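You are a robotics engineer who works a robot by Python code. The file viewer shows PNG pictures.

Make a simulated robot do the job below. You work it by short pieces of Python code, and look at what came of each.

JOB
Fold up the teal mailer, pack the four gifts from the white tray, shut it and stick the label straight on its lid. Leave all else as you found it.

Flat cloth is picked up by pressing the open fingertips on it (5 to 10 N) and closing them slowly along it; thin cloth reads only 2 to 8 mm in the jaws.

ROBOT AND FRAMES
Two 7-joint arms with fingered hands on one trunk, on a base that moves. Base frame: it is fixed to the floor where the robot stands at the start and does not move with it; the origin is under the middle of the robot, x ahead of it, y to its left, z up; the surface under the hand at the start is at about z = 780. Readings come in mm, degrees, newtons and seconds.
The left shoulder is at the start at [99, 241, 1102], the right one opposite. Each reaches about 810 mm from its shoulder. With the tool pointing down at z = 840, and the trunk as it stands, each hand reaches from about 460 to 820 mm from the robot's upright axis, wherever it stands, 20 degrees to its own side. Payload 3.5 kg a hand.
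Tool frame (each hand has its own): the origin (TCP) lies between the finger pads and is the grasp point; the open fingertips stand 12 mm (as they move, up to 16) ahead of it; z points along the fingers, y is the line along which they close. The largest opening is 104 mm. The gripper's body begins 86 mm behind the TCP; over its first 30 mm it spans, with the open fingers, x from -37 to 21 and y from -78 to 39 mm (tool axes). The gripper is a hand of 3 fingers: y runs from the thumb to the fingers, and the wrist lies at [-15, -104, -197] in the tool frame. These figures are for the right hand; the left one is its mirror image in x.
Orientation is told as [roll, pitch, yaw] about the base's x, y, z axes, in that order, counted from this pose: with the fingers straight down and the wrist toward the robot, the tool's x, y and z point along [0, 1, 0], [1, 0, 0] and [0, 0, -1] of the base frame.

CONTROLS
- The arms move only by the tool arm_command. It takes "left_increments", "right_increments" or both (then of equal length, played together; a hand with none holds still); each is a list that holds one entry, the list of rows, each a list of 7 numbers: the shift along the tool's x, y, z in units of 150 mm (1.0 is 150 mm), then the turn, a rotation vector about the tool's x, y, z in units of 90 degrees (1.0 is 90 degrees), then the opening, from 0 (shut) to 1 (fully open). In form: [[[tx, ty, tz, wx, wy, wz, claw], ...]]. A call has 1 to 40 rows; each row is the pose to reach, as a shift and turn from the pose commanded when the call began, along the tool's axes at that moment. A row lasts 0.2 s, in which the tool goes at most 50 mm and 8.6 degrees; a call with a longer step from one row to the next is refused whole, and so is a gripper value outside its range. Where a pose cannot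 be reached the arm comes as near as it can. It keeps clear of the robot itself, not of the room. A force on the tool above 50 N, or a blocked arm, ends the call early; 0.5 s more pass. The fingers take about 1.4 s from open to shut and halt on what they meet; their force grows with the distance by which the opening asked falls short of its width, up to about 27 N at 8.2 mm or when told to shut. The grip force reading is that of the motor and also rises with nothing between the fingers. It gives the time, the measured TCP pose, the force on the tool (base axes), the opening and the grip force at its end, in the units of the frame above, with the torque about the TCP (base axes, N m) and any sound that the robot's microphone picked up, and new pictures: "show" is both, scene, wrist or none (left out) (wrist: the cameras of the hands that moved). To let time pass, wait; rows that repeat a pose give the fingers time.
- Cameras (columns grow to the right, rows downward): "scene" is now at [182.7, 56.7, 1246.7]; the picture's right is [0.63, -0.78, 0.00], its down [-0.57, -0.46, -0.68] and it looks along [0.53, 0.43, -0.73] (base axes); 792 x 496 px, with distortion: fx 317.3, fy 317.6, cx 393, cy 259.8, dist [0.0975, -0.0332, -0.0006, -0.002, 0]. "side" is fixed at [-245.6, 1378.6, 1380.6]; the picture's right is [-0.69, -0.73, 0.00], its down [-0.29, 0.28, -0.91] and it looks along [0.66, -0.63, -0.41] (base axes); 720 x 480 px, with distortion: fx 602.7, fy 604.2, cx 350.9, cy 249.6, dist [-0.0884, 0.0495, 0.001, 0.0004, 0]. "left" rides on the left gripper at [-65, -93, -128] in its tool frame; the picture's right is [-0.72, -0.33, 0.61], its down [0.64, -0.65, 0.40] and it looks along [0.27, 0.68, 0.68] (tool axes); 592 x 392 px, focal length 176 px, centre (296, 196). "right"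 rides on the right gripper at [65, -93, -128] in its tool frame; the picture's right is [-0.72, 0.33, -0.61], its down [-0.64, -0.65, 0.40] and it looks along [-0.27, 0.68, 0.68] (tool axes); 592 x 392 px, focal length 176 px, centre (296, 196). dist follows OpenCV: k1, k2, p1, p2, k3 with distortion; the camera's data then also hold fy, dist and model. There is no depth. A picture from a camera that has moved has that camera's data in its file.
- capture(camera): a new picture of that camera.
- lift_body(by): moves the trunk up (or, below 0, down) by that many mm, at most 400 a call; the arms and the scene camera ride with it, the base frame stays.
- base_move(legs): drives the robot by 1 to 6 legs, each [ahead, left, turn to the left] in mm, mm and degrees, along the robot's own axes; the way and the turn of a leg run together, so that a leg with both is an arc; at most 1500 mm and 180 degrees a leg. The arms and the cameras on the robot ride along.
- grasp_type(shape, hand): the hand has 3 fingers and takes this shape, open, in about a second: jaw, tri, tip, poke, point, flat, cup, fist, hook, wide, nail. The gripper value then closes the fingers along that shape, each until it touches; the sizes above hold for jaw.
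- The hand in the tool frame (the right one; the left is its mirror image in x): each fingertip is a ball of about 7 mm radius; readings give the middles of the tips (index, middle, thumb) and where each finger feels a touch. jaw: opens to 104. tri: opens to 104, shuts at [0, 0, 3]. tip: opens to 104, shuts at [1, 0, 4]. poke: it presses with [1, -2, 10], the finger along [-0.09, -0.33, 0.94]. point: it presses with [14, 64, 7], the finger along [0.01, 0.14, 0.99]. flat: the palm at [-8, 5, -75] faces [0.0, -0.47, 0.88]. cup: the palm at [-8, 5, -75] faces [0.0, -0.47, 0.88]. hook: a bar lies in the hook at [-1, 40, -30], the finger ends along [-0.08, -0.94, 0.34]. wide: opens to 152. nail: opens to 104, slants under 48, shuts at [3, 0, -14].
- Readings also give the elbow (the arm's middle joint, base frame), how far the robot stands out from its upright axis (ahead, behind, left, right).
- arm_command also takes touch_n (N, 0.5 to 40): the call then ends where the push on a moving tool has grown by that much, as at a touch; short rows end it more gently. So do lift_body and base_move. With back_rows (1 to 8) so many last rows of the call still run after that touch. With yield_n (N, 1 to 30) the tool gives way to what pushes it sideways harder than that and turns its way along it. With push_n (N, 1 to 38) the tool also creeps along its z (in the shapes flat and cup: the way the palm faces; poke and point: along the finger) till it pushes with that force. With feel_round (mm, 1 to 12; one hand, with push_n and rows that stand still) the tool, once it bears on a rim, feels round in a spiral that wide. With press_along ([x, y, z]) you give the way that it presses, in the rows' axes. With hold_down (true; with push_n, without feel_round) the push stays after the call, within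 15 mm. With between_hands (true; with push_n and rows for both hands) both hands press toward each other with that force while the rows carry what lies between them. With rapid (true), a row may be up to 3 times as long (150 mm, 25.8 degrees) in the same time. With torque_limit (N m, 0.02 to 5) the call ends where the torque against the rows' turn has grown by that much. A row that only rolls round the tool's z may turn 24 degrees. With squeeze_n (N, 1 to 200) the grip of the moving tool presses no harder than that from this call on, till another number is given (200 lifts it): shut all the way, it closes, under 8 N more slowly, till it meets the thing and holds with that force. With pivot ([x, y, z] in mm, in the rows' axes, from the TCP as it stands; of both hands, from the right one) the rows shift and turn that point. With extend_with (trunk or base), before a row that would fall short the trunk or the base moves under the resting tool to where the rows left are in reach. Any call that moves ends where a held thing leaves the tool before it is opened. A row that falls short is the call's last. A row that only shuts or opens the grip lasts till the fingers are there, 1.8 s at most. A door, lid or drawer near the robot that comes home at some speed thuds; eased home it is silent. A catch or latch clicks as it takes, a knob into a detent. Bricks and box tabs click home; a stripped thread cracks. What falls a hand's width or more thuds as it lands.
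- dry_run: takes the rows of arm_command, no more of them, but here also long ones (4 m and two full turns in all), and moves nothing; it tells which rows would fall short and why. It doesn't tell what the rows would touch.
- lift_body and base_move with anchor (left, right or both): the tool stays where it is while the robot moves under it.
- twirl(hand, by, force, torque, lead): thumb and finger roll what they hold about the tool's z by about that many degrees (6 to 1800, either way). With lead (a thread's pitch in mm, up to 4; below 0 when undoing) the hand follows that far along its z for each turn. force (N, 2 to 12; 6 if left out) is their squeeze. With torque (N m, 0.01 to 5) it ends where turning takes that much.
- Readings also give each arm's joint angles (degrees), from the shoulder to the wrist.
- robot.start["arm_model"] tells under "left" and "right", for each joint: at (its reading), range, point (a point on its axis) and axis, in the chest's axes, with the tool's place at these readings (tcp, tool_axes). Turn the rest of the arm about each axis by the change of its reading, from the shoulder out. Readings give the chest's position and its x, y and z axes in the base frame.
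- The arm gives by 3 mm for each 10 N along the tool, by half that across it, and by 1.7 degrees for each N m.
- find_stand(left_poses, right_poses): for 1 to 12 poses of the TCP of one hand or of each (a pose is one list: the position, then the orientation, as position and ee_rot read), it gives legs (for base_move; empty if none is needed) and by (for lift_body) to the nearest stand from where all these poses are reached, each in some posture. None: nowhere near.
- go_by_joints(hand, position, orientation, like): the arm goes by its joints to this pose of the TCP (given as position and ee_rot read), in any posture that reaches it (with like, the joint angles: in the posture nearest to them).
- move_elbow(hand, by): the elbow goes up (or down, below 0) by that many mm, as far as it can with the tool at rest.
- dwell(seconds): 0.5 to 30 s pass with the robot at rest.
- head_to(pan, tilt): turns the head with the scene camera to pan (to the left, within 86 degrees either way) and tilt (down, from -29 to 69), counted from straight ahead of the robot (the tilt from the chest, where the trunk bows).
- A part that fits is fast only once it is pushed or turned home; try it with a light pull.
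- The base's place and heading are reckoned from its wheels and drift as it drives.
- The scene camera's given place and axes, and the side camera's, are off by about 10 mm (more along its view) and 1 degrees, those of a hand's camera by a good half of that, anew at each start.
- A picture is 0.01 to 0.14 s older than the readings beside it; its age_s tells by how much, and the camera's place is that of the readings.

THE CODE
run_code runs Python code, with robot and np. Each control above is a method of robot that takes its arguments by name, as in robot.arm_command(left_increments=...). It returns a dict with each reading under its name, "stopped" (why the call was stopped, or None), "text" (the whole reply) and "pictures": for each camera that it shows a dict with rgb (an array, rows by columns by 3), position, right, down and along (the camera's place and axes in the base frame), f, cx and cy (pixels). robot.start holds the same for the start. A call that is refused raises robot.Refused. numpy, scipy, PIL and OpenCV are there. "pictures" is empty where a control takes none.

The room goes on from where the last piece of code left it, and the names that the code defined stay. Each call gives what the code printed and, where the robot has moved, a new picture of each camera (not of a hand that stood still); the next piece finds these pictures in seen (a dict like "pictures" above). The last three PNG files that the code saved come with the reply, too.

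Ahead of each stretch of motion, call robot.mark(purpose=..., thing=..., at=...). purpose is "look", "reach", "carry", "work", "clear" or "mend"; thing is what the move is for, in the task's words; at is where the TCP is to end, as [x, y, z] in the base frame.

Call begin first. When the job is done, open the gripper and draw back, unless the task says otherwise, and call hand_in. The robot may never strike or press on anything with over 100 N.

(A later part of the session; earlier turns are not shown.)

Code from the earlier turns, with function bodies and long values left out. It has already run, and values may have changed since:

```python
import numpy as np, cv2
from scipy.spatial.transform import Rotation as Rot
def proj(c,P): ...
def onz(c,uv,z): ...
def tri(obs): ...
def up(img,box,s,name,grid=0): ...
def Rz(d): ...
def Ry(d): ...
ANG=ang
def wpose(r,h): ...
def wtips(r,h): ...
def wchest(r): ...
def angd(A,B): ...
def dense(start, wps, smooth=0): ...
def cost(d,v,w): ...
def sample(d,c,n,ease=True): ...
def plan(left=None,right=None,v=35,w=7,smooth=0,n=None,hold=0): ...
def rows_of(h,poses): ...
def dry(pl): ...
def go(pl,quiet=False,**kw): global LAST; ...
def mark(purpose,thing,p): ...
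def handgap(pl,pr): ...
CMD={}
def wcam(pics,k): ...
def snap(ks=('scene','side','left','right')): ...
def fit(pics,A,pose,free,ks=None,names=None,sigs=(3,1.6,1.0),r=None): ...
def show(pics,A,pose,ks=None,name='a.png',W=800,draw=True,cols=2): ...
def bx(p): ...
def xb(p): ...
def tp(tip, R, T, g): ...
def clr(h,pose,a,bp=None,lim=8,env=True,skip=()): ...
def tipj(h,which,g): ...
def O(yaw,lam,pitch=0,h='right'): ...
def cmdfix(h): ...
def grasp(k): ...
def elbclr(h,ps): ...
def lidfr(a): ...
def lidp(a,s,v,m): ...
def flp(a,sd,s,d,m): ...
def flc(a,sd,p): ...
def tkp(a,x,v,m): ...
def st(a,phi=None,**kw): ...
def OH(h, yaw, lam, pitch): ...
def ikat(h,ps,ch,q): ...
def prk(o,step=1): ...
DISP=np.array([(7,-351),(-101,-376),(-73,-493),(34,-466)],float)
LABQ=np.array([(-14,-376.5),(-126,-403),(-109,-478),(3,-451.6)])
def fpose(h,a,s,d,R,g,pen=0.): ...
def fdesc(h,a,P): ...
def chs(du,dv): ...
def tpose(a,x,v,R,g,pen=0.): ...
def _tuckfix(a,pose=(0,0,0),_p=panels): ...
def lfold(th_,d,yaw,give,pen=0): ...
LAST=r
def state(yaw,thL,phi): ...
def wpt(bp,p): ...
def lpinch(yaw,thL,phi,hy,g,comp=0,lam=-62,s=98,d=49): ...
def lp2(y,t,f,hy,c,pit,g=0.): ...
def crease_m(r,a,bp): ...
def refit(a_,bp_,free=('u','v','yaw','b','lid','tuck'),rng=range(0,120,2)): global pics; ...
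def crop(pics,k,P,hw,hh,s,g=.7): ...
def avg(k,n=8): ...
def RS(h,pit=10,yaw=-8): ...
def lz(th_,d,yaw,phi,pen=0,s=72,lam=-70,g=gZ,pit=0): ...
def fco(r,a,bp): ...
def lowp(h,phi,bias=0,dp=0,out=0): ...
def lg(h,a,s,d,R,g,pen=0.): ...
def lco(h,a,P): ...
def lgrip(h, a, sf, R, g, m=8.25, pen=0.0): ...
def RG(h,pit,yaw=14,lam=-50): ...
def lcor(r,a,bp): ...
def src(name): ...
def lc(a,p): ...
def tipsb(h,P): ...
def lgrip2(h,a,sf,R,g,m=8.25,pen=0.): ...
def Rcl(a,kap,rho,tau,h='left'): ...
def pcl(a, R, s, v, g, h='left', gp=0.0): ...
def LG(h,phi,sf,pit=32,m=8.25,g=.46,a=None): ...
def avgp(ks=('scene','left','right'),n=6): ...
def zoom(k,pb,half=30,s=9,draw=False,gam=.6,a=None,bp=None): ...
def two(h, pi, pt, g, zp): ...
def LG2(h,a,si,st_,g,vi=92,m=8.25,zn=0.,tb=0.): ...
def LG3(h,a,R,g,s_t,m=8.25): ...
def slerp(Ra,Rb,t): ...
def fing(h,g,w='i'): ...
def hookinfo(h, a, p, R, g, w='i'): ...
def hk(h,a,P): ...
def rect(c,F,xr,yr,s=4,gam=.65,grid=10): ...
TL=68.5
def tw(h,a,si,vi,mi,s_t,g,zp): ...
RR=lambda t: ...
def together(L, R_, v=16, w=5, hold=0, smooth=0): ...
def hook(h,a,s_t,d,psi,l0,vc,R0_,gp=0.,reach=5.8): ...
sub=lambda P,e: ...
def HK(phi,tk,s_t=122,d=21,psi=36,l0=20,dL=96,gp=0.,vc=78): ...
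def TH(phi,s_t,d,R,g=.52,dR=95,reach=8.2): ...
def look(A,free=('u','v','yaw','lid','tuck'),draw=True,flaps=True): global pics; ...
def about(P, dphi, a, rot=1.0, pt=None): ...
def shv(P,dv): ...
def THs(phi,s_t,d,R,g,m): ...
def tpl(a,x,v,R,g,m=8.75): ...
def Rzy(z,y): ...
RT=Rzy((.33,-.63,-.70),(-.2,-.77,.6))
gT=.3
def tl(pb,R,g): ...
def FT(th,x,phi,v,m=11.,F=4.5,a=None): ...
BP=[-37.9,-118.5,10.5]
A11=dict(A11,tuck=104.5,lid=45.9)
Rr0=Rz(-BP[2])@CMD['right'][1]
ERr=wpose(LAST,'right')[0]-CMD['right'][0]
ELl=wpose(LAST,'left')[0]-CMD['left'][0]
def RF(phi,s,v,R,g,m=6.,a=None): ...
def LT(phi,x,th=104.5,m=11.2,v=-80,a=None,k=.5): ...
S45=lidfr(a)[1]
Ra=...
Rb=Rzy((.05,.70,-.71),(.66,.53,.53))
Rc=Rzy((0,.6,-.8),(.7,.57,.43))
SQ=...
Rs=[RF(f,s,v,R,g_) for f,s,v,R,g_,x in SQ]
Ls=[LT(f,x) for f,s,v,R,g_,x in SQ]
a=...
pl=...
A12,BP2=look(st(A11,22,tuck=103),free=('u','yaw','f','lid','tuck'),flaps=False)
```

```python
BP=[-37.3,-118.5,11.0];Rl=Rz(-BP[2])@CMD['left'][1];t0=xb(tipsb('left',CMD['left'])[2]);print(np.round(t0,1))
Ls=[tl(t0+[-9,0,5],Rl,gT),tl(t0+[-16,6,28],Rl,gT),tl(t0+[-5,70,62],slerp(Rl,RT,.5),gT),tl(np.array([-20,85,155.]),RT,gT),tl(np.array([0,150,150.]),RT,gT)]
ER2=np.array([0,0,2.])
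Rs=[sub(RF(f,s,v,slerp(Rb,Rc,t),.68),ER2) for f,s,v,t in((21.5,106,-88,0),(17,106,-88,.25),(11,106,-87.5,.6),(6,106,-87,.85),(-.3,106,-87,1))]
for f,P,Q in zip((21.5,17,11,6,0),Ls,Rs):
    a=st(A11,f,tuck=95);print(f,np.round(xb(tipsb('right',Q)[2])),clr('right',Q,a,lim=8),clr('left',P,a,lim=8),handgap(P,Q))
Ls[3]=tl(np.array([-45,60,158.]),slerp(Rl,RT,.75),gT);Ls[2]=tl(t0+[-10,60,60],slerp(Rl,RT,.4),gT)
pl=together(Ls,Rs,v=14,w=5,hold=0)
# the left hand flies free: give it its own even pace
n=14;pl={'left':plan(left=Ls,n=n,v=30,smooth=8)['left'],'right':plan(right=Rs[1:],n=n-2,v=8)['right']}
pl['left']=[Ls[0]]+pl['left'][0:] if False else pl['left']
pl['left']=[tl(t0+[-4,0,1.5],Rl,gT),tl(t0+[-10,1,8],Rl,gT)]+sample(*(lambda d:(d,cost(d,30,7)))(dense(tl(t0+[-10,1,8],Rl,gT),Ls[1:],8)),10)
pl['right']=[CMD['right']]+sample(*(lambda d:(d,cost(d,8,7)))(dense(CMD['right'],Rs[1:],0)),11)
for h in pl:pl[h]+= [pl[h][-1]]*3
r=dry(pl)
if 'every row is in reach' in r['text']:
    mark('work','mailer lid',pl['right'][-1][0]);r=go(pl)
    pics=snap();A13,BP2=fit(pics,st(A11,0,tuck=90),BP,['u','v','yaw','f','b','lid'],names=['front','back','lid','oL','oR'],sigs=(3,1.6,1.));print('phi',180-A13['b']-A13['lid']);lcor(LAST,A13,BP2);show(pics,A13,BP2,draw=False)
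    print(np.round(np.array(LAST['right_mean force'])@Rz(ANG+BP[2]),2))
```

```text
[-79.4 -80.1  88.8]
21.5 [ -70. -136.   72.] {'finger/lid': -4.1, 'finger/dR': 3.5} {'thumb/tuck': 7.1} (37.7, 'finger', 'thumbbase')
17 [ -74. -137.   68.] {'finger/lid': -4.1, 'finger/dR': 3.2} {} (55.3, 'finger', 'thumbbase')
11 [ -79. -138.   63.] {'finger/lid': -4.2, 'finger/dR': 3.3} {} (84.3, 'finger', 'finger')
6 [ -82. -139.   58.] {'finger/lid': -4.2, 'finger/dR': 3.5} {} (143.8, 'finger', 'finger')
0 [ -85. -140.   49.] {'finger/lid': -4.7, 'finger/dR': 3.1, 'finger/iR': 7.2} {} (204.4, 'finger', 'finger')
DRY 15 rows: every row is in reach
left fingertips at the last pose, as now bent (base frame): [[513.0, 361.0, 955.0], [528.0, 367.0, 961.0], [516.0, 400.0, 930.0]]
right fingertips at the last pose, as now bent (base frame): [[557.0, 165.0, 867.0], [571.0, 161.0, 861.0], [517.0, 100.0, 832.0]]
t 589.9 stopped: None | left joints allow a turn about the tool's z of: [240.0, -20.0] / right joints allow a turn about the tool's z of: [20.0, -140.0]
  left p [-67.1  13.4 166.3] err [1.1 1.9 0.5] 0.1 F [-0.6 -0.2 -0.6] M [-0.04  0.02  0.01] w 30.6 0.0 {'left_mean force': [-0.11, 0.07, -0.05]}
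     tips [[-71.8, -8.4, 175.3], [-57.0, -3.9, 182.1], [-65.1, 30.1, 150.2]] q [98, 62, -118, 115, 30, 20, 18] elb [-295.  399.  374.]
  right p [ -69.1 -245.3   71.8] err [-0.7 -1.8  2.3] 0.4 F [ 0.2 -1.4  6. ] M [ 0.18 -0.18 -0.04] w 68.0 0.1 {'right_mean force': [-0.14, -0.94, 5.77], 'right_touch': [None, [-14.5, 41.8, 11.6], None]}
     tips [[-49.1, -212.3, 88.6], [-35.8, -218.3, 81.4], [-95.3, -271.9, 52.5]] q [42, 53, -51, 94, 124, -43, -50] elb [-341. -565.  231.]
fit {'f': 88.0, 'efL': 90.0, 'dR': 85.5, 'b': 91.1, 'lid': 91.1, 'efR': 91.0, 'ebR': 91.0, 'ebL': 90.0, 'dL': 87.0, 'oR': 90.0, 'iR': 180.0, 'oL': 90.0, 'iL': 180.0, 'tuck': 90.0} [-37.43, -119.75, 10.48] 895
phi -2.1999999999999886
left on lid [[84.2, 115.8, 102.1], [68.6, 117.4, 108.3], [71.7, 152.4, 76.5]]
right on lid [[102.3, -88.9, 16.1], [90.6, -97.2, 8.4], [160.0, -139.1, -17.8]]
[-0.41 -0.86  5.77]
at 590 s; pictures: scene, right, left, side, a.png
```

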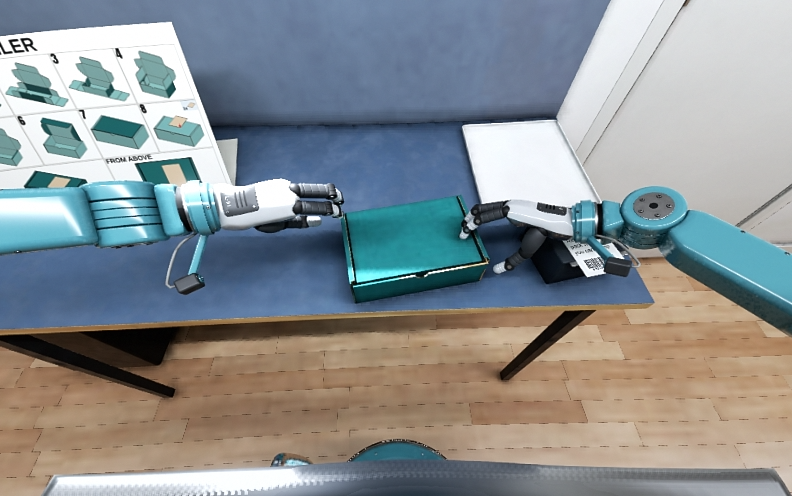

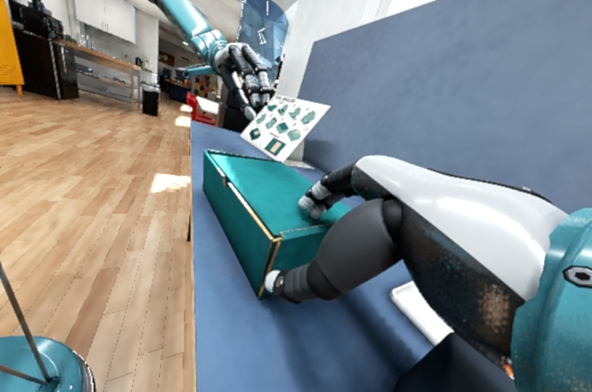

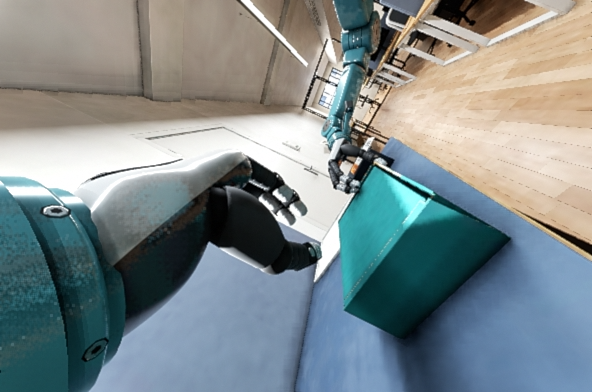

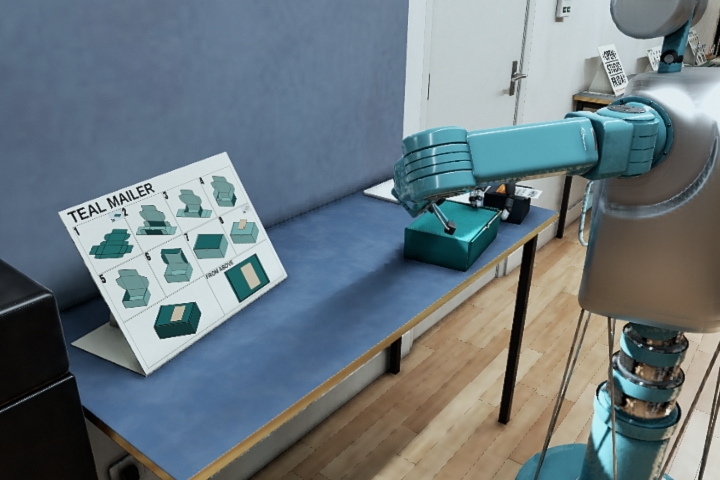

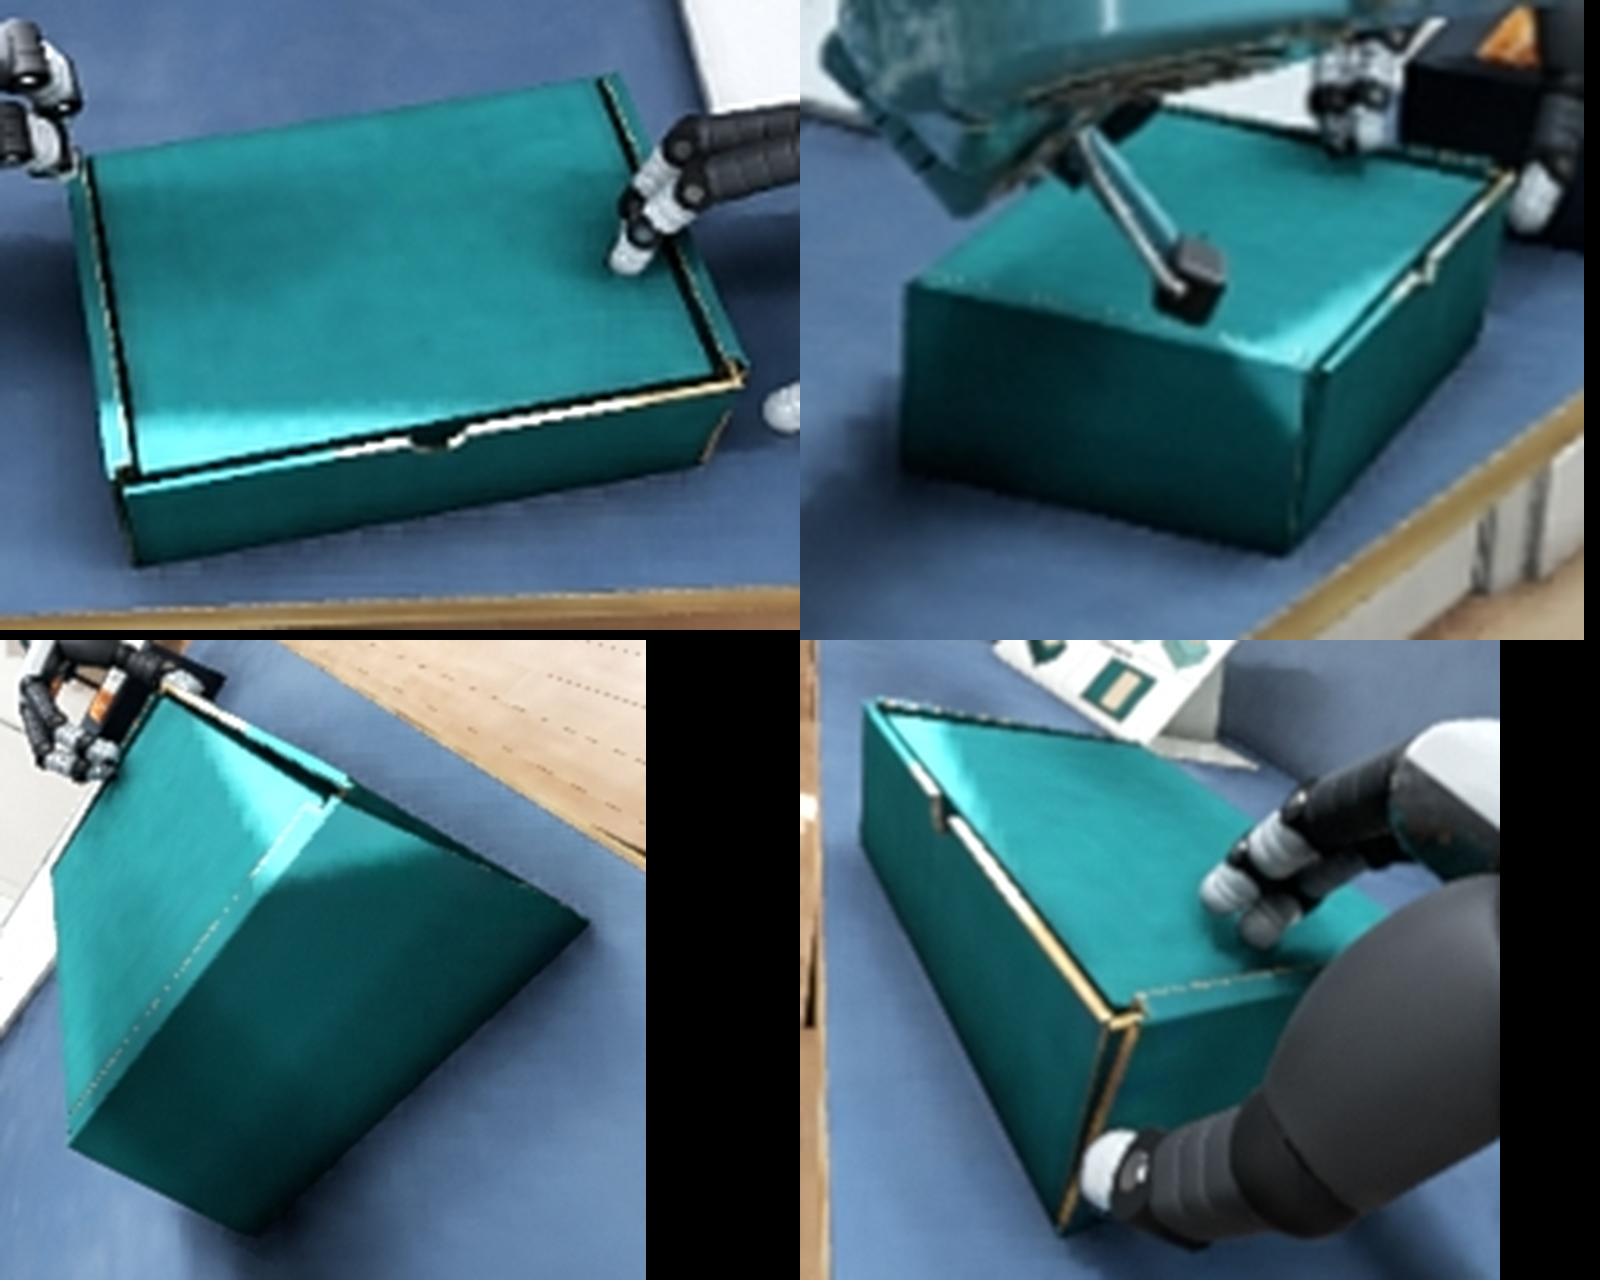

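```python
BP=list(BP2);ACL=st(A13,-1.5,b=90,tuck=90)
print(LABQ,DISP)
p0,R0r,_=CMD['right'];RL=O(13,0,88);ch=wchest(LAST);qR=np.array(LAST['right_joint angles'])
print('turn',angd(R0r,RL))
PRE=(np.array([-160,-449.5,76.]),RL,.4)
WP=[(p0+[-4,-4,30],R0r,.68),(np.array([-130,-290,150.]),slerp(R0r,RL,.25),.6),(np.array([-190,-390,130.]),slerp(R0r,RL,.7),.45),(np.array([-185,-450,85.]),RL,.4),PRE]
pl=plan(right=WP,v=35,w=6.5,smooth=10)
o=ikat('right',pl['right'],ch,qR);prk(o)
for P in pl['right']:print(np.round(P[0]),clr('right',P,ACL,lim=15))
r=dry(pl)
```

```text
[[ -14.  -376.5]
 [-126.  -403. ]
 [-109.  -478. ]
 [   3.  -451.6]] [[   7. -351.]
 [-101. -376.]
 [ -73. -493.]
 [  34. -466.]]
turn 87.5131834522724
0 [43, 54, -51, 96, 124, -43, -47] 0.0 elb [-341, -569, 239] wr [-96, -441, 193] 70 disp
1 [40, 60, -49, 104, 125, -38, -47] 0.0 elb [-362, -586, 253] wr [-121, -450, 210] 89 label
2 [31, 66, -43, 112, 130, -29, -53] 0.0 elb [-394, -605, 268] wr [-159, -461, 216] 101 label
3 [17, 71, -32, 119, 137, -22, -62] 0.0 elb [-425, -616, 280] wr [-195, -470, 220] 120 label
4 [-5, 70, -11, 124, 141, -19, -71] 0.0 elb [-465, -618, 278] wr [-230, -478, 220] 140 label
5 [-20, 63, 3, 126, 141, -21, -78] 0.0 elb [-506, -605, 256] wr [-258, -487, 207] 150 label
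6 [-27, 54, 10, 127, 140, -24, -84] 0.0 elb [-545, -582, 231] wr [-283, -494, 190] 160 label
7 [-31, 44, 15, 126, 140, -28, -91] 0.0 elb [-579, -552, 210] wr [-306, -501, 173] 173 label
8 [-33, 35, 19, 125, 142, -34, -98] 0.0 elb [-607, -516, 191] wr [-330, -506, 153] 187 label
9 [-34, 27, 22, 123, 144, -40, -104] 0.0 elb [-624, -483, 177] wr [-349, -510, 134] 201 table
10 [-34, 20, 24, 120, 146, -45, -110] 0.0 elb [-635, -451, 167] wr [-367, -513, 114] 206 table
11 [-32, 14, 26, 115, 149, -51, -116] 0.0 elb [-634, -423, 154] wr [-377, -514, 89] 206 table
12 [-29, 10, 27, 110, 151, -56, -121] 0.0 elb [-625, -401, 141] wr [-381, -514, 62] 201 table
13 [-25, 7, 29, 104, 153, -61, -126] 0.0 elb [-612, -384, 129] wr [-381, -513, 35] 196 table
14 [-21, 4, 30, 97, 156, -67, -131] 0.0 elb [-595, -370, 118] wr [-380, -511, 7] 192 table
15 [-17, 3, 31, 90, 157, -71, -134] 0.0 elb [-573, -365, 108] wr [-367, -509, -16] 179 table
16 [-14, 3, 30, 87, 157, -71, -135] 0.0 elb [-559, -368, 103] wr [-352, -509, -22] 164 table
[ -71. -246.   87.] {'finger/lid': 14.9}
[ -82. -255.  108.] {}
[ -99. -267.  123.] {}
[-114. -278.  136.] {}
[-130. -292.  148.] {}
[-140. -306.  147.] {}
[-149. -321.  144.] {}
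[-158. -336.  141.] {}
[-168. -353.  137.] {}
[-177. -368.  134.] {}
[-186. -383.  131.] {}
[-189. -398.  124.] {}
[-188. -412.  114.] {}
[-187. -425.  103.] {}
[-186. -440.   92.] {}
[-175. -450.   82.] {}
[-160. -450.   76.] {}
DRY 17 rows: every row is in reach
right fingertips at the last pose, as now bent (base frame): [[474.0, -78.0, 901.0], [479.0, -93.0, 901.0], [470.0, -83.0, 817.0]]
at 590 s; pictures: scene, side
```

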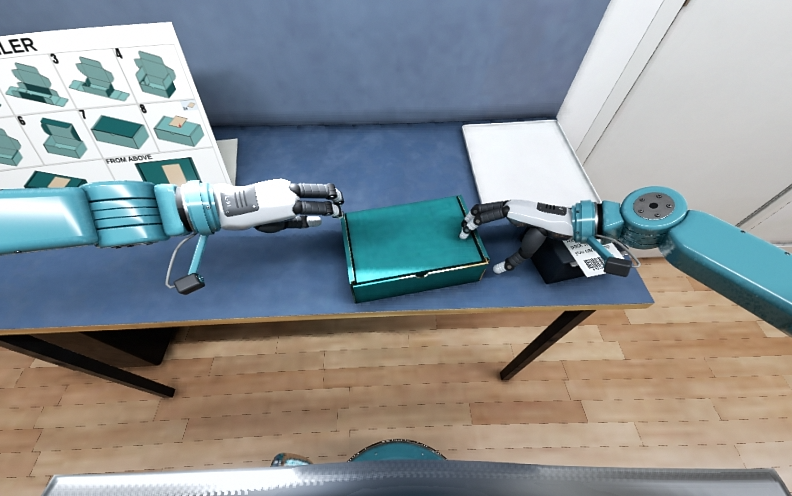

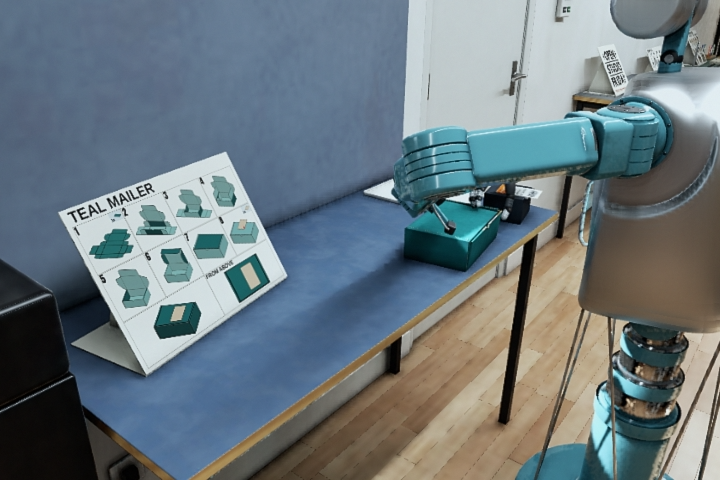

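```python
def lab_seq(pit=(88,80,70,85)):
    G=(np.array([-108,-437.5,74.]),RL,0.)
    return [G,(np.array([-215,-462,76.]),RL,0.),(np.array([-220,-400,125.]),O(12,0,pit[1]),0.),(np.array([-130,-150,150.]),O(10.5,0,pit[2]),0.),(bx([-38,0,112]),O(10.5,0,pit[2]),0.),(bx([-39,0,95]),O(10.5,0,pit[3]),0.),(bx([-90,0,95]),O(10.5,0,pit[3]),.2)]
LS=lab_seq()
for q0 in(o[-1][0],np.array([-11,16,8,84,-2,62,24.])):
    print('--');prk(ikat('right',LS,ch,q0))
rows=rows_of('right',WP+LS);r=robot.dry_run(right_increments=rows);print(r['text'])
pl_=plan(right=WP+LS[:5],v=45,w=8,smooth=0);print(len(pl_['right']))
if len(pl_['right'])<=40:dry(pl_)
```

```text
--
0 [-6, 4, 27, 83, 154, -67, -136] 0.0 elb [-520, -369, 94] wr [-300, -497, -24] 112 table
1 [-21, 3, 33, 89, 159, -76, -133] 0.0 elb [-594, -366, 117] wr [-407, -522, -22] 220 table
2 [-34, -5, 29, 116, 152, -57, -130] 0.0 elb [-650, -323, 151] wr [-425, -459, 56] 241 table
3 [-31, -20, -17, 124, 130, -21, -154] 0.0 elb [-621, -225, 156] wr [-345, -205, 119] 181 table
4 [-17, -20, -15, 108, 145, -21, -169] 0.4 elb [-562, -226, 125] wr [-289, -182, 81] 114 table
5 [-10, -20, -6, 91, 148, -48, -169] 12.7 elb [-531, -230, 114] wr [-273, -195, 12] 76 table
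6 [-20, -20, -7, 97, 148, -52, -169] 10.0 elb [-576, -230, 129] wr [-323, -201, 11] 127 table
--
0 [-11, 18, 9, 83, -1, 63, 26] 0.0 elb [-537, -435, 112] wr [-300, -497, -24] 112 table
1 [-28, 18, 16, 89, 2, 73, 28] 0.0 elb [-615, -437, 146] wr [-407, -522, -22] 220 table
2 [-41, 13, 15, 116, -2, 52, 24] 0.0 elb [-671, -412, 181] wr [-425, -459, 56] 241 table
3 [-28, -12, -21, 124, -25, 16, 3] 0.0 elb [-618, -262, 139] wr [-345, -205, 119] 181 table
4 [-16, -17, -17, 108, -24, 19, 2] 0.0 elb [-561, -239, 119] wr [-289, -182, 81] 114 table
5 [-10, -17, -12, 89, -19, 48, -1] 0.0 elb [-529, -241, 109] wr [-275, -179, 8] 78 table
6 [-19, -15, -13, 96, -20, 50, -1] 0.0 elb [-574, -250, 121] wr [-325, -188, 8] 128 table
right hand would fall short: row 9, 10, 11, 12 (row 9: the arm would meet the robot's body; short by 54.0 mm and 2.0 degrees; another posture of the arm reaches the last pose; with extend_with the robot looks for a place from which the rows are in reach)
right fingertips at the last pose, as now bent (base frame): [[479.0, 238.0, 918.0], [483.0, 222.0, 918.0], [471.0, 232.0, 834.0]]
28
DRY 28 rows: right hand would fall short: row 25, 26, 27, 28 (row 25: the arm would meet the robot's body; short by 15.0 mm and 1.0 degrees; another posture of the arm reaches the last pose; with extend_with the robot looks for a place from which the rows are in reach)
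right fingertips at the last pose, as now bent (base frame): [[539.0, 255.0, 931.0], [543.0, 240.0, 931.0], [510.0, 244.0, 852.0]]
at 590 s; pictures: scene, side
```

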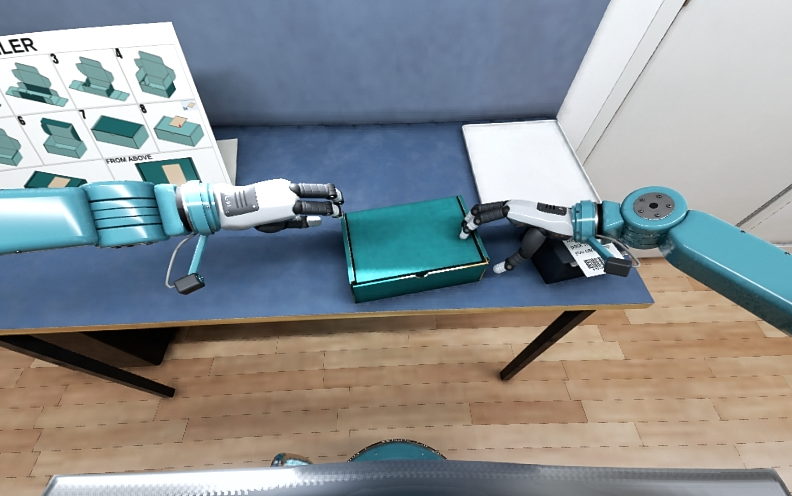

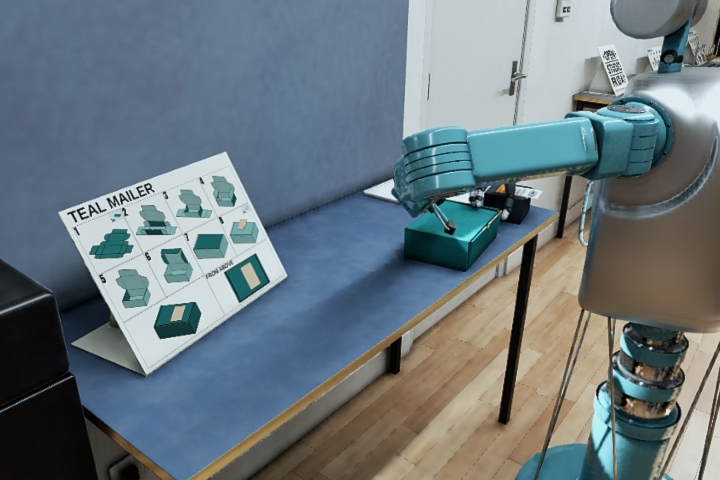

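```python
GP=np.array([-105.5,-437.,74.]);el=np.array([np.cos(np.radians(13)),np.sin(np.radians(13)),0])
def seqs(off):
    Rg_=O(13+off,0,88);zz=Rg_[:,2]*[1,1,0]
    pre=(GP-55*zz,Rg_,.4)
    WP=[(p0+[-4,-4,30],R0r,.68),(np.array([-125,-290,150.]),slerp(R0r,Rg_,.25),.6),(np.array([-170,-400,135.]),slerp(R0r,Rg_,.7),.45),(GP-75*zz+[0,0,10],Rg_,.4),pre]
    y2=BP[2]+off
    LS=[(GP,Rg_,0.),(GP-105*el,Rg_,0.),(np.array([-200,-390,130.]),O(12+off,0,82),0.),(np.array([-120,-170,160.]),O(y2,0,72),0.),(bx([-41,0,115]),O(y2,0,67),0.),(bx([-42,0,94]),O(y2,0,67),0.),(bx([-95,-15,94]),O(y2,0,67),.2)]
    return WP,LS
for off in(15,25,35):
    WP,LS=seqs(off);print('== off',off)
    o=ikat('right',plan(right=WP)['right']+LS,ch,qR);prk(o[-8:])
    print(robot.dry_run(right_increments=rows_of('right',WP+LS))['text'].split('\n')[0],[clr('right',P,ACL,lim=6) for P in(LS[0],LS[5])])
```

```text
== off 15
0 [-9, 17, 24, 75, 160, -80, -128] 0.0 elb [-530, -437, 111] wr [-324, -570, -24] 138 table
1 [-3, 16, 20, 73, 157, -76, -129] 0.0 elb [-497, -428, 102] wr [-276, -545, -24] 89 table
2 [-18, 15, 28, 80, 161, -84, -128] 0.0 elb [-571, -426, 121] wr [-378, -568, -24] 192 table
3 [-29, 9, 25, 109, 154, -62, -125] 0.0 elb [-625, -393, 139] wr [-380, -499, 54] 198 table
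4 [-20, 2, -14, 126, 128, -17, -130] 0.0 elb [-584, -342, 111] wr [-312, -278, 122] 157 table
5 [-11, -2, -19, 114, 125, -12, -131] 0.0 elb [-540, -318, 97] wr [-272, -236, 96] 109 table
6 [-12, -5, -16, 110, 127, -18, -135] 0.0 elb [-544, -302, 99] wr [-273, -237, 75] 98 table
7 [-22, -3, -13, 117, 128, -23, -136] 0.0 elb [-594, -313, 117] wr [-322, -261, 75] 142 table
right hand would fall short: row 11 (row 11: the arm would meet the robot's body; short by 16.0 mm and 0.0 degrees; another posture of the arm reaches the last pose; with extend_with the robot looks for a place from which the rows are in reach) [{'thumb/disp': 8.9, 'thumb/label': 0.4, 'finger/disp': 5.8, 'finger/label': 0.2}, {'thumb/front': -0.5, 'thumbbase/front': 1.0, 'thumb/lid': 3.1, 'thumb/tuck': 3.4}]
== off 25
0 [-3, 24, 21, 65, 160, -89, -122] 0.0 elb [-496, -469, 119] wr [-298, -606, -24] 113 table
1 [2, 21, 17, 65, 157, -84, -124] 0.0 elb [-470, -455, 111] wr [-254, -572, -24] 68 table
2 [-14, 21, 24, 73, 161, -91, -123] 0.0 elb [-549, -457, 125] wr [-357, -596, -24] 171 table
3 [-26, 16, 24, 105, 155, -68, -119] 0.0 elb [-606, -430, 139] wr [-358, -528, 54] 178 table
4 [-14, 12, -14, 125, 128, -20, -118] 0.0 elb [-557, -393, 107] wr [-290, -310, 122] 141 table
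5 [-5, 9, -21, 113, 124, -15, -119] 0.0 elb [-509, -374, 92] wr [-250, -269, 96] 93 table
6 [-6, 5, -18, 108, 126, -20, -123] 0.0 elb [-516, -357, 92] wr [-251, -269, 75] 80 table
7 [-16, 7, -14, 116, 128, -25, -125] 0.0 elb [-568, -367, 107] wr [-300, -293, 75] 123 table
every row is in reach [{'thumb/disp': 9.0, 'thumb/label': 0.4, 'finger/disp': 4.4, 'finger/label': 0.2}, {'thumb/front': -0.5, 'thumbbase/front': -0.8, 'thumb/lid': 3.1, 'thumbbase/lid': 5.7, 'thumb/tuck': 3.6, 'thumbbase/tuck': 5.7}]
== off 35
0 [6, 30, 14, 51, 160, -100, -119] 0.0 elb [-450, -495, 132] wr [-265, -637, -24] 81 table
1 [9, 27, 11, 54, 157, -93, -120] 0.0 elb [-435, -477, 123] wr [-229, -596, -24] 43 table
2 [-9, 27, 20, 66, 161, -98, -119] 0.0 elb [-520, -483, 130] wr [-331, -620, -24] 146 table
3 [-22, 23, 22, 99, 156, -75, -115] 0.0 elb [-582, -462, 140] wr [-332, -554, 54] 153 table
4 [-10, 17, -12, 121, 126, -28, -107] 0.0 elb [-530, -420, 106] wr [-263, -337, 122] 112 label
5 [0, 14, -20, 109, 121, -24, -107] 0.0 elb [-483, -400, 94] wr [-223, -296, 96] 75 table
6 [-1, 11, -17, 105, 123, -28, -112] 0.0 elb [-489, -385, 92] wr [-224, -297, 75] 60 table
7 [-11, 13, -13, 113, 125, -31, -114] 0.0 elb [-541, -399, 103] wr [-273, -321, 75] 100 table
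every row is in reach [{'thumb/disp': 9.2, 'thumb/label': 0.4, 'thumbbase/label': 19.8, 'finger/disp': 3.2, 'finger/label': 0.2}, {'thumb/front': -0.6, 'thumbbase/front': -2.6, 'thumb/lid': 2.8, 'thumbbase/lid': 3.1, 'thumb/tuck': 2.8, 'thumbbase/tuck': 3.1}]
at 590 s; pictures: scene, side
```

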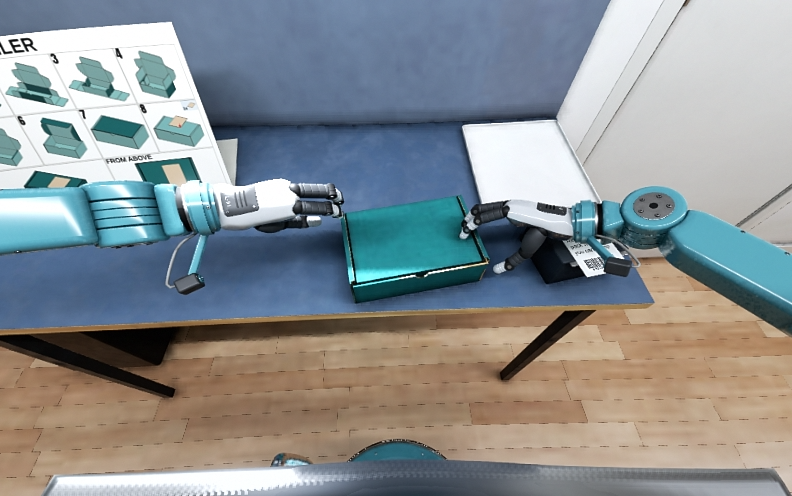

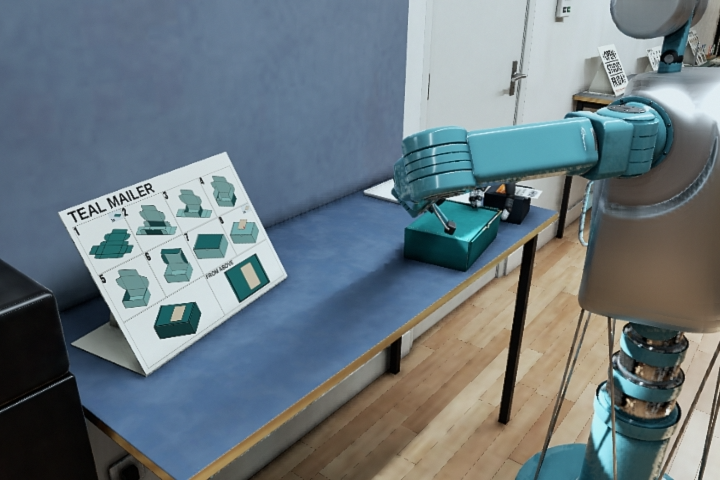

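```python
WP,LS=seqs(25);pl=plan(right=WP,v=35,w=6.5,smooth=10)
print([clr('right',P,ACL,lim=15) for P in pl['right'] if clr('right',P,ACL,lim=15)])
r=dry(pl)
if 'every row is in reach' in r['text']:
    mark('reach','label',WP[-1][0]);r=go(pl)
    pics=avgp(('scene','left','right','side'),4)
    A13,BP2=fit(pics,st(A13,0,tuck=90,b=90),BP,['u','v','yaw','f','lid'],ks=['scene','left','side'],names=['front','back','lid','oL','oR'],sigs=(3,1.6,1.));print('phi',180-A13['b']-A13['lid']);show(pics,A13,BP2,ks=['scene','left','side'],draw=False,W=560,cols=3)
```

```text
[{'finger/lid': 14.9}]
DRY 14 rows: every row is in reach
right fingertips at the last pose, as now bent (base frame): [[484.0, -97.0, 899.0], [495.0, -109.0, 899.0], [482.0, -103.0, 815.0]]
t 593.2 stopped: None | right joints allow a turn about the tool's z of: [150.0, -80.0]
  right p [-151.1 -470.8   78.4] err [-2.3  0.   4.4] 0.5 F [-0.1 -0.7  0.4] M [ 0.02 -0.02  0.01] w 42.7 0.2 
     tips [[-150.4, -463.0, 106.6], [-139.9, -476.2, 106.3], [-150.3, -469.9, 48.8]] q [1, 15, 37, 67, 144, -93, -112] elb [-482. -428.  102.]
fit {'f': 88.3, 'efL': 90.0, 'dR': 85.5, 'b': 90.0, 'lid': 92.3, 'efR': 91.0, 'ebR': 91.0, 'ebL': 90.0, 'dL': 87.0, 'oR': 90.0, 'iR': 180.0, 'oL': 90.0, 'iL': 180.0, 'tuck': 90.0} [-38.35, -120.08, 10.62] 724
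phi -2.299999999999997
at 593 s; pictures: scene, right, side, a.png
```

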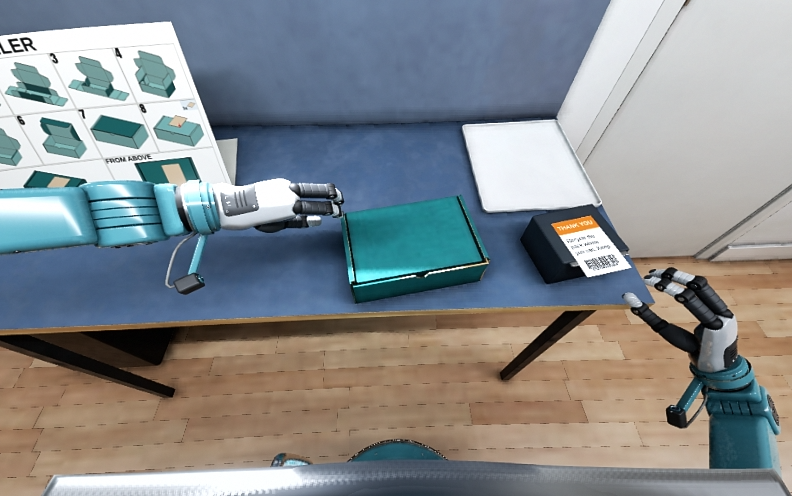

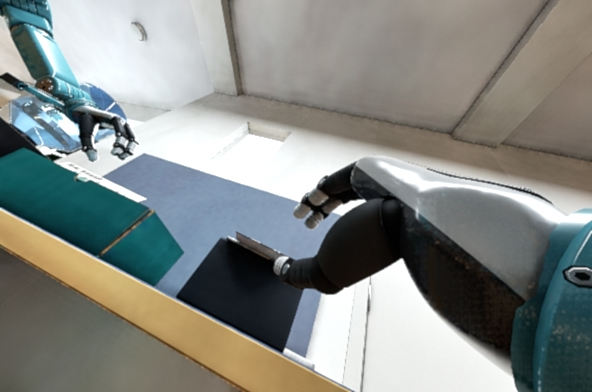

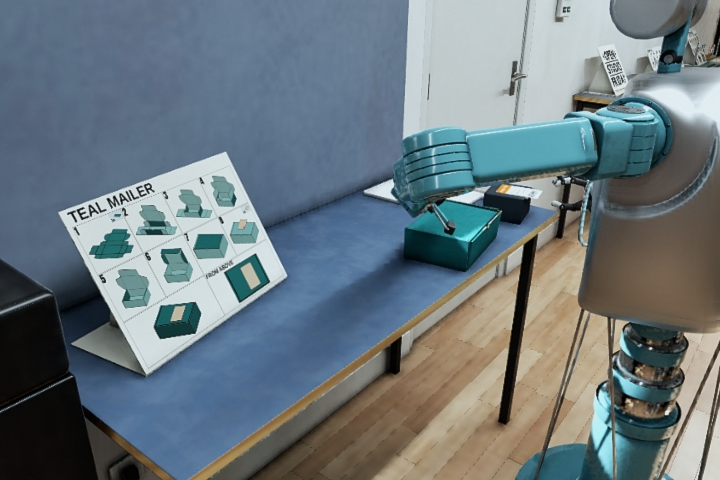

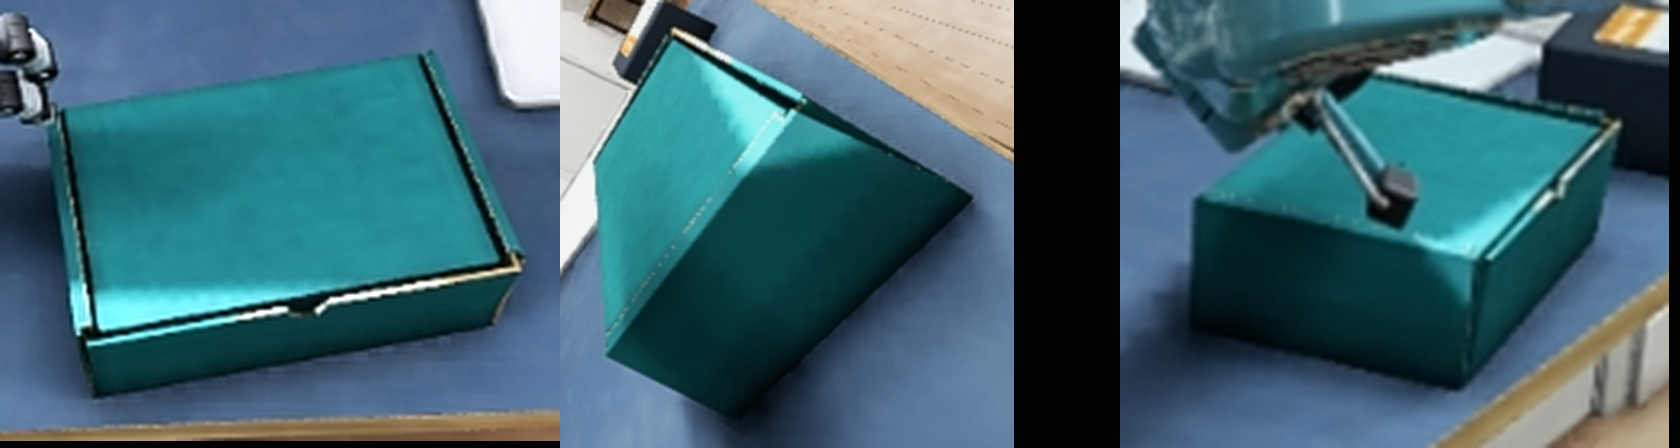

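```python
BP=list(BP2);pc=cmdfix('right')
up(pics['scene']['rgb'],(510,190,680,320),6,'a.png',grid=10)
im=(255*(pics['right']['rgb']/255.)**.6).astype(np.uint8);up(im,(165,185,345,365),5.5,'b.png',grid=10)
up(pics['side']['rgb'],(475,170,585,230),9,'c.png',grid=10)
print(src('onz'),src('tri'))
```

```text
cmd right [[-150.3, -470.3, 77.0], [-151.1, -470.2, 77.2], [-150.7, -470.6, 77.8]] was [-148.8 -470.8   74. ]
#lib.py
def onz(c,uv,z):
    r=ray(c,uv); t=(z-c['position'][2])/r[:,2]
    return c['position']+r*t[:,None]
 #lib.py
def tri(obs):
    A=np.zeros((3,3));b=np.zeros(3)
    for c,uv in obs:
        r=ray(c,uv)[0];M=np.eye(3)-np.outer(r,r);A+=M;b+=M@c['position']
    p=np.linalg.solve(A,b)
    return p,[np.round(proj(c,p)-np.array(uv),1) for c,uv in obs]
at 593 s; pictures: scene, side, a.png, b.png, c.png
```

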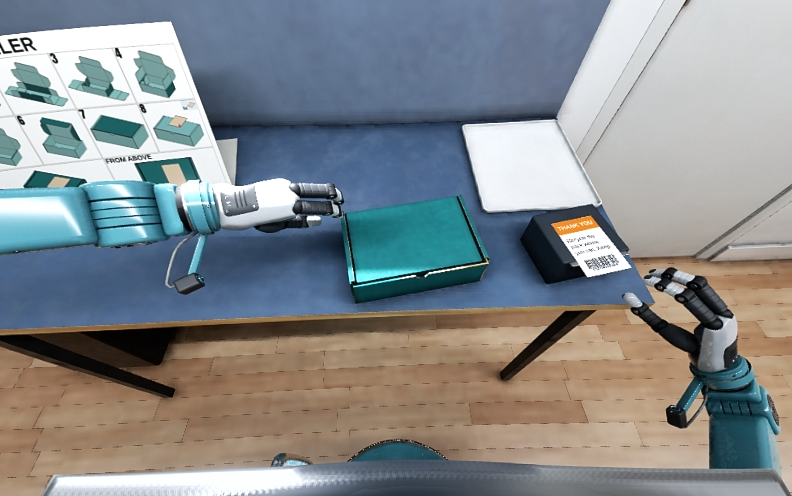

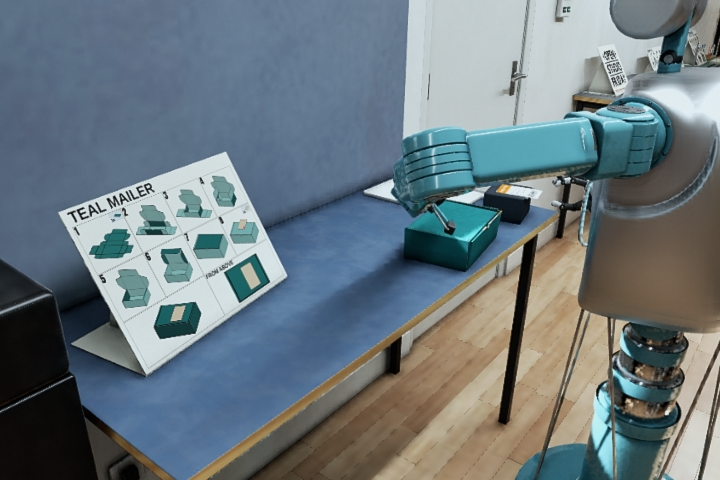

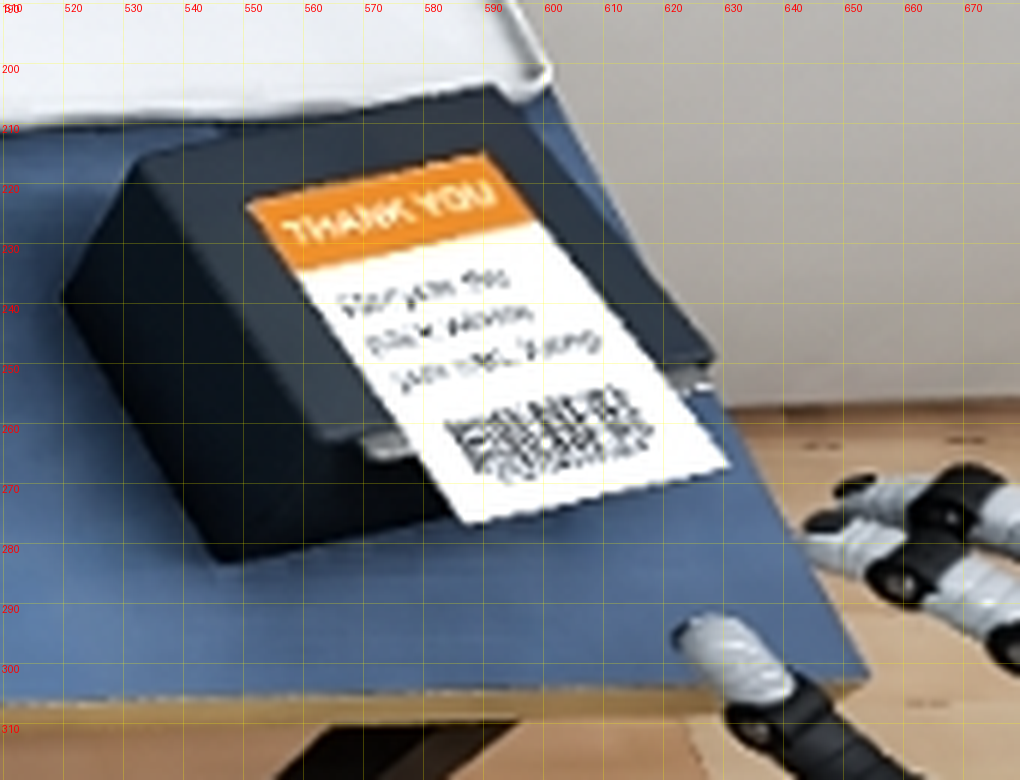

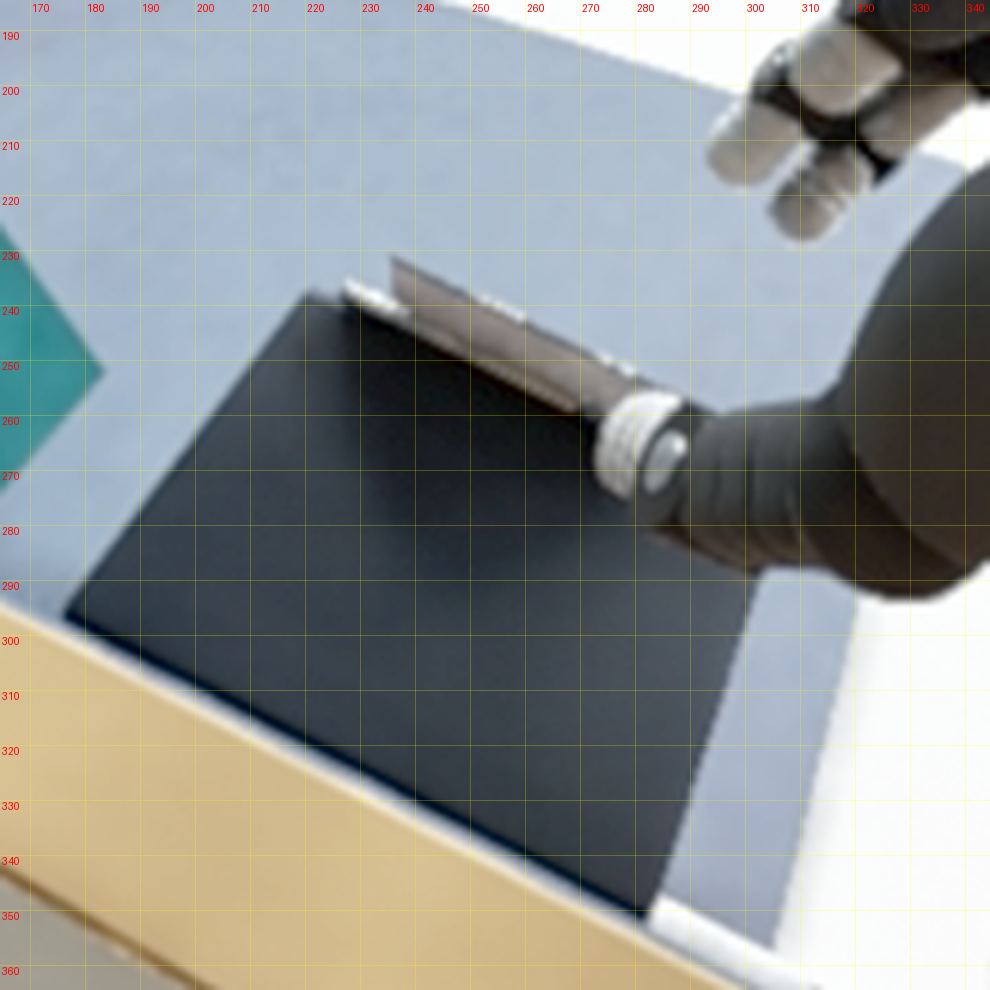

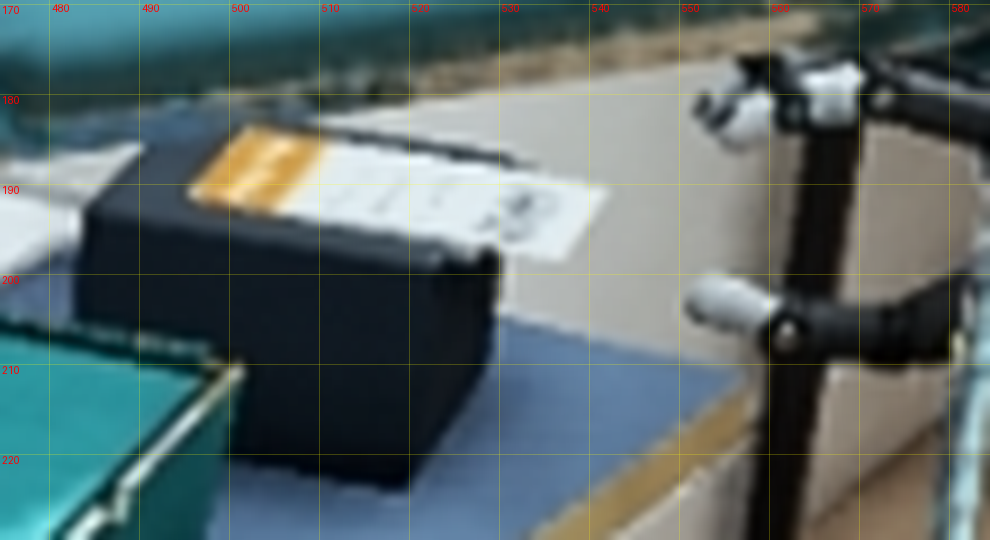

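```python
CMD['right']=(pc,)+tuple(CMD['right'][1:])
cs,cr,cd=wcam(pics,'scene'),wcam(pics,'right'),wcam(pics,'side')
SC={'nl':(586.7,276.6),'nr':(630.7,266.6),'fl':(550.3,223),'fr':(590.2,214.6)};SD={'nl':(537.3,198.3),'nr':(542,190),'fl':(495.3,191),'fr':(502,183.3)}
print('nl',tri([(cs,SC['nl']),(cr,(235.3,231))]),tri([(cs,SC['nl']),(cr,(235.3,231)),(cd,SD['nl'])]))
for k in SC:print(k,np.round(tri([(cs,SC[k]),(cd,SD[k])])[0],1),np.round(onz(cs,[SC[k]],73.5)[0],1))
print('plate',tri([(cs,(571.5,266)),(cr,(227,236))]))
print('disp corner top',tri([(cs,(562.3,262.7)),(cr,(220,237.3))]),'bottom',tri([(cs,(546.3,283)),(cr,(175.7,296.7))]))
T=wtips(LAST,'right');print('tips in scene',np.round(proj(cs,T),1),'right',np.round(proj(cr,T),1),'side',np.round(proj(cd,T),1))
```

```text
nl (array([-124.2842305 , -402.81139982,   72.64875127]), [array([-0.1,  0.1]), array([ 0.2, -0. ])]) (array([-125.71152637, -403.45169229,   72.42617487]), [array([0.5, 0.9]), array([ 0.3, -0.4]), array([-0.7, -0. ])])
nl [-126.4 -402.5   73.5] [-124.7 -402.5   73.5]
nr [-107.6 -477.    73.8] [-106.3 -477.4   73.5]
fl [ -15.7 -374.3   75.9] [ -12.2 -376.    73.5]
fr [   2.  -449.1   76.3] [   6.  -451.6   73.5]
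plate (array([-103.69258604, -385.74011336,   72.38690058]), [array([-0.1,  0. ]), array([ 0.1, -0. ])])
disp corner top (array([ -95.9708366 , -374.07722366,   70.74722704]), [array([ 0., -0.]), array([-0., -0.])]) bottom (array([ -96.13232289, -375.70693319,    0.04281817]), [array([-0.1,  0.1]), array([ 0.2, -0. ])])
tips in scene [[647.5 280.3]
 [653.6 274.2]
 [627.8 297.7]] right [[297.9 209.6]
 [309.1 219.6]
 [281.5 262.6]] side [[555.9 183. ]
 [554.2 181.2]
 [553.9 202.5]]
at 593 s; pictures: none, as the robot has not moved
```

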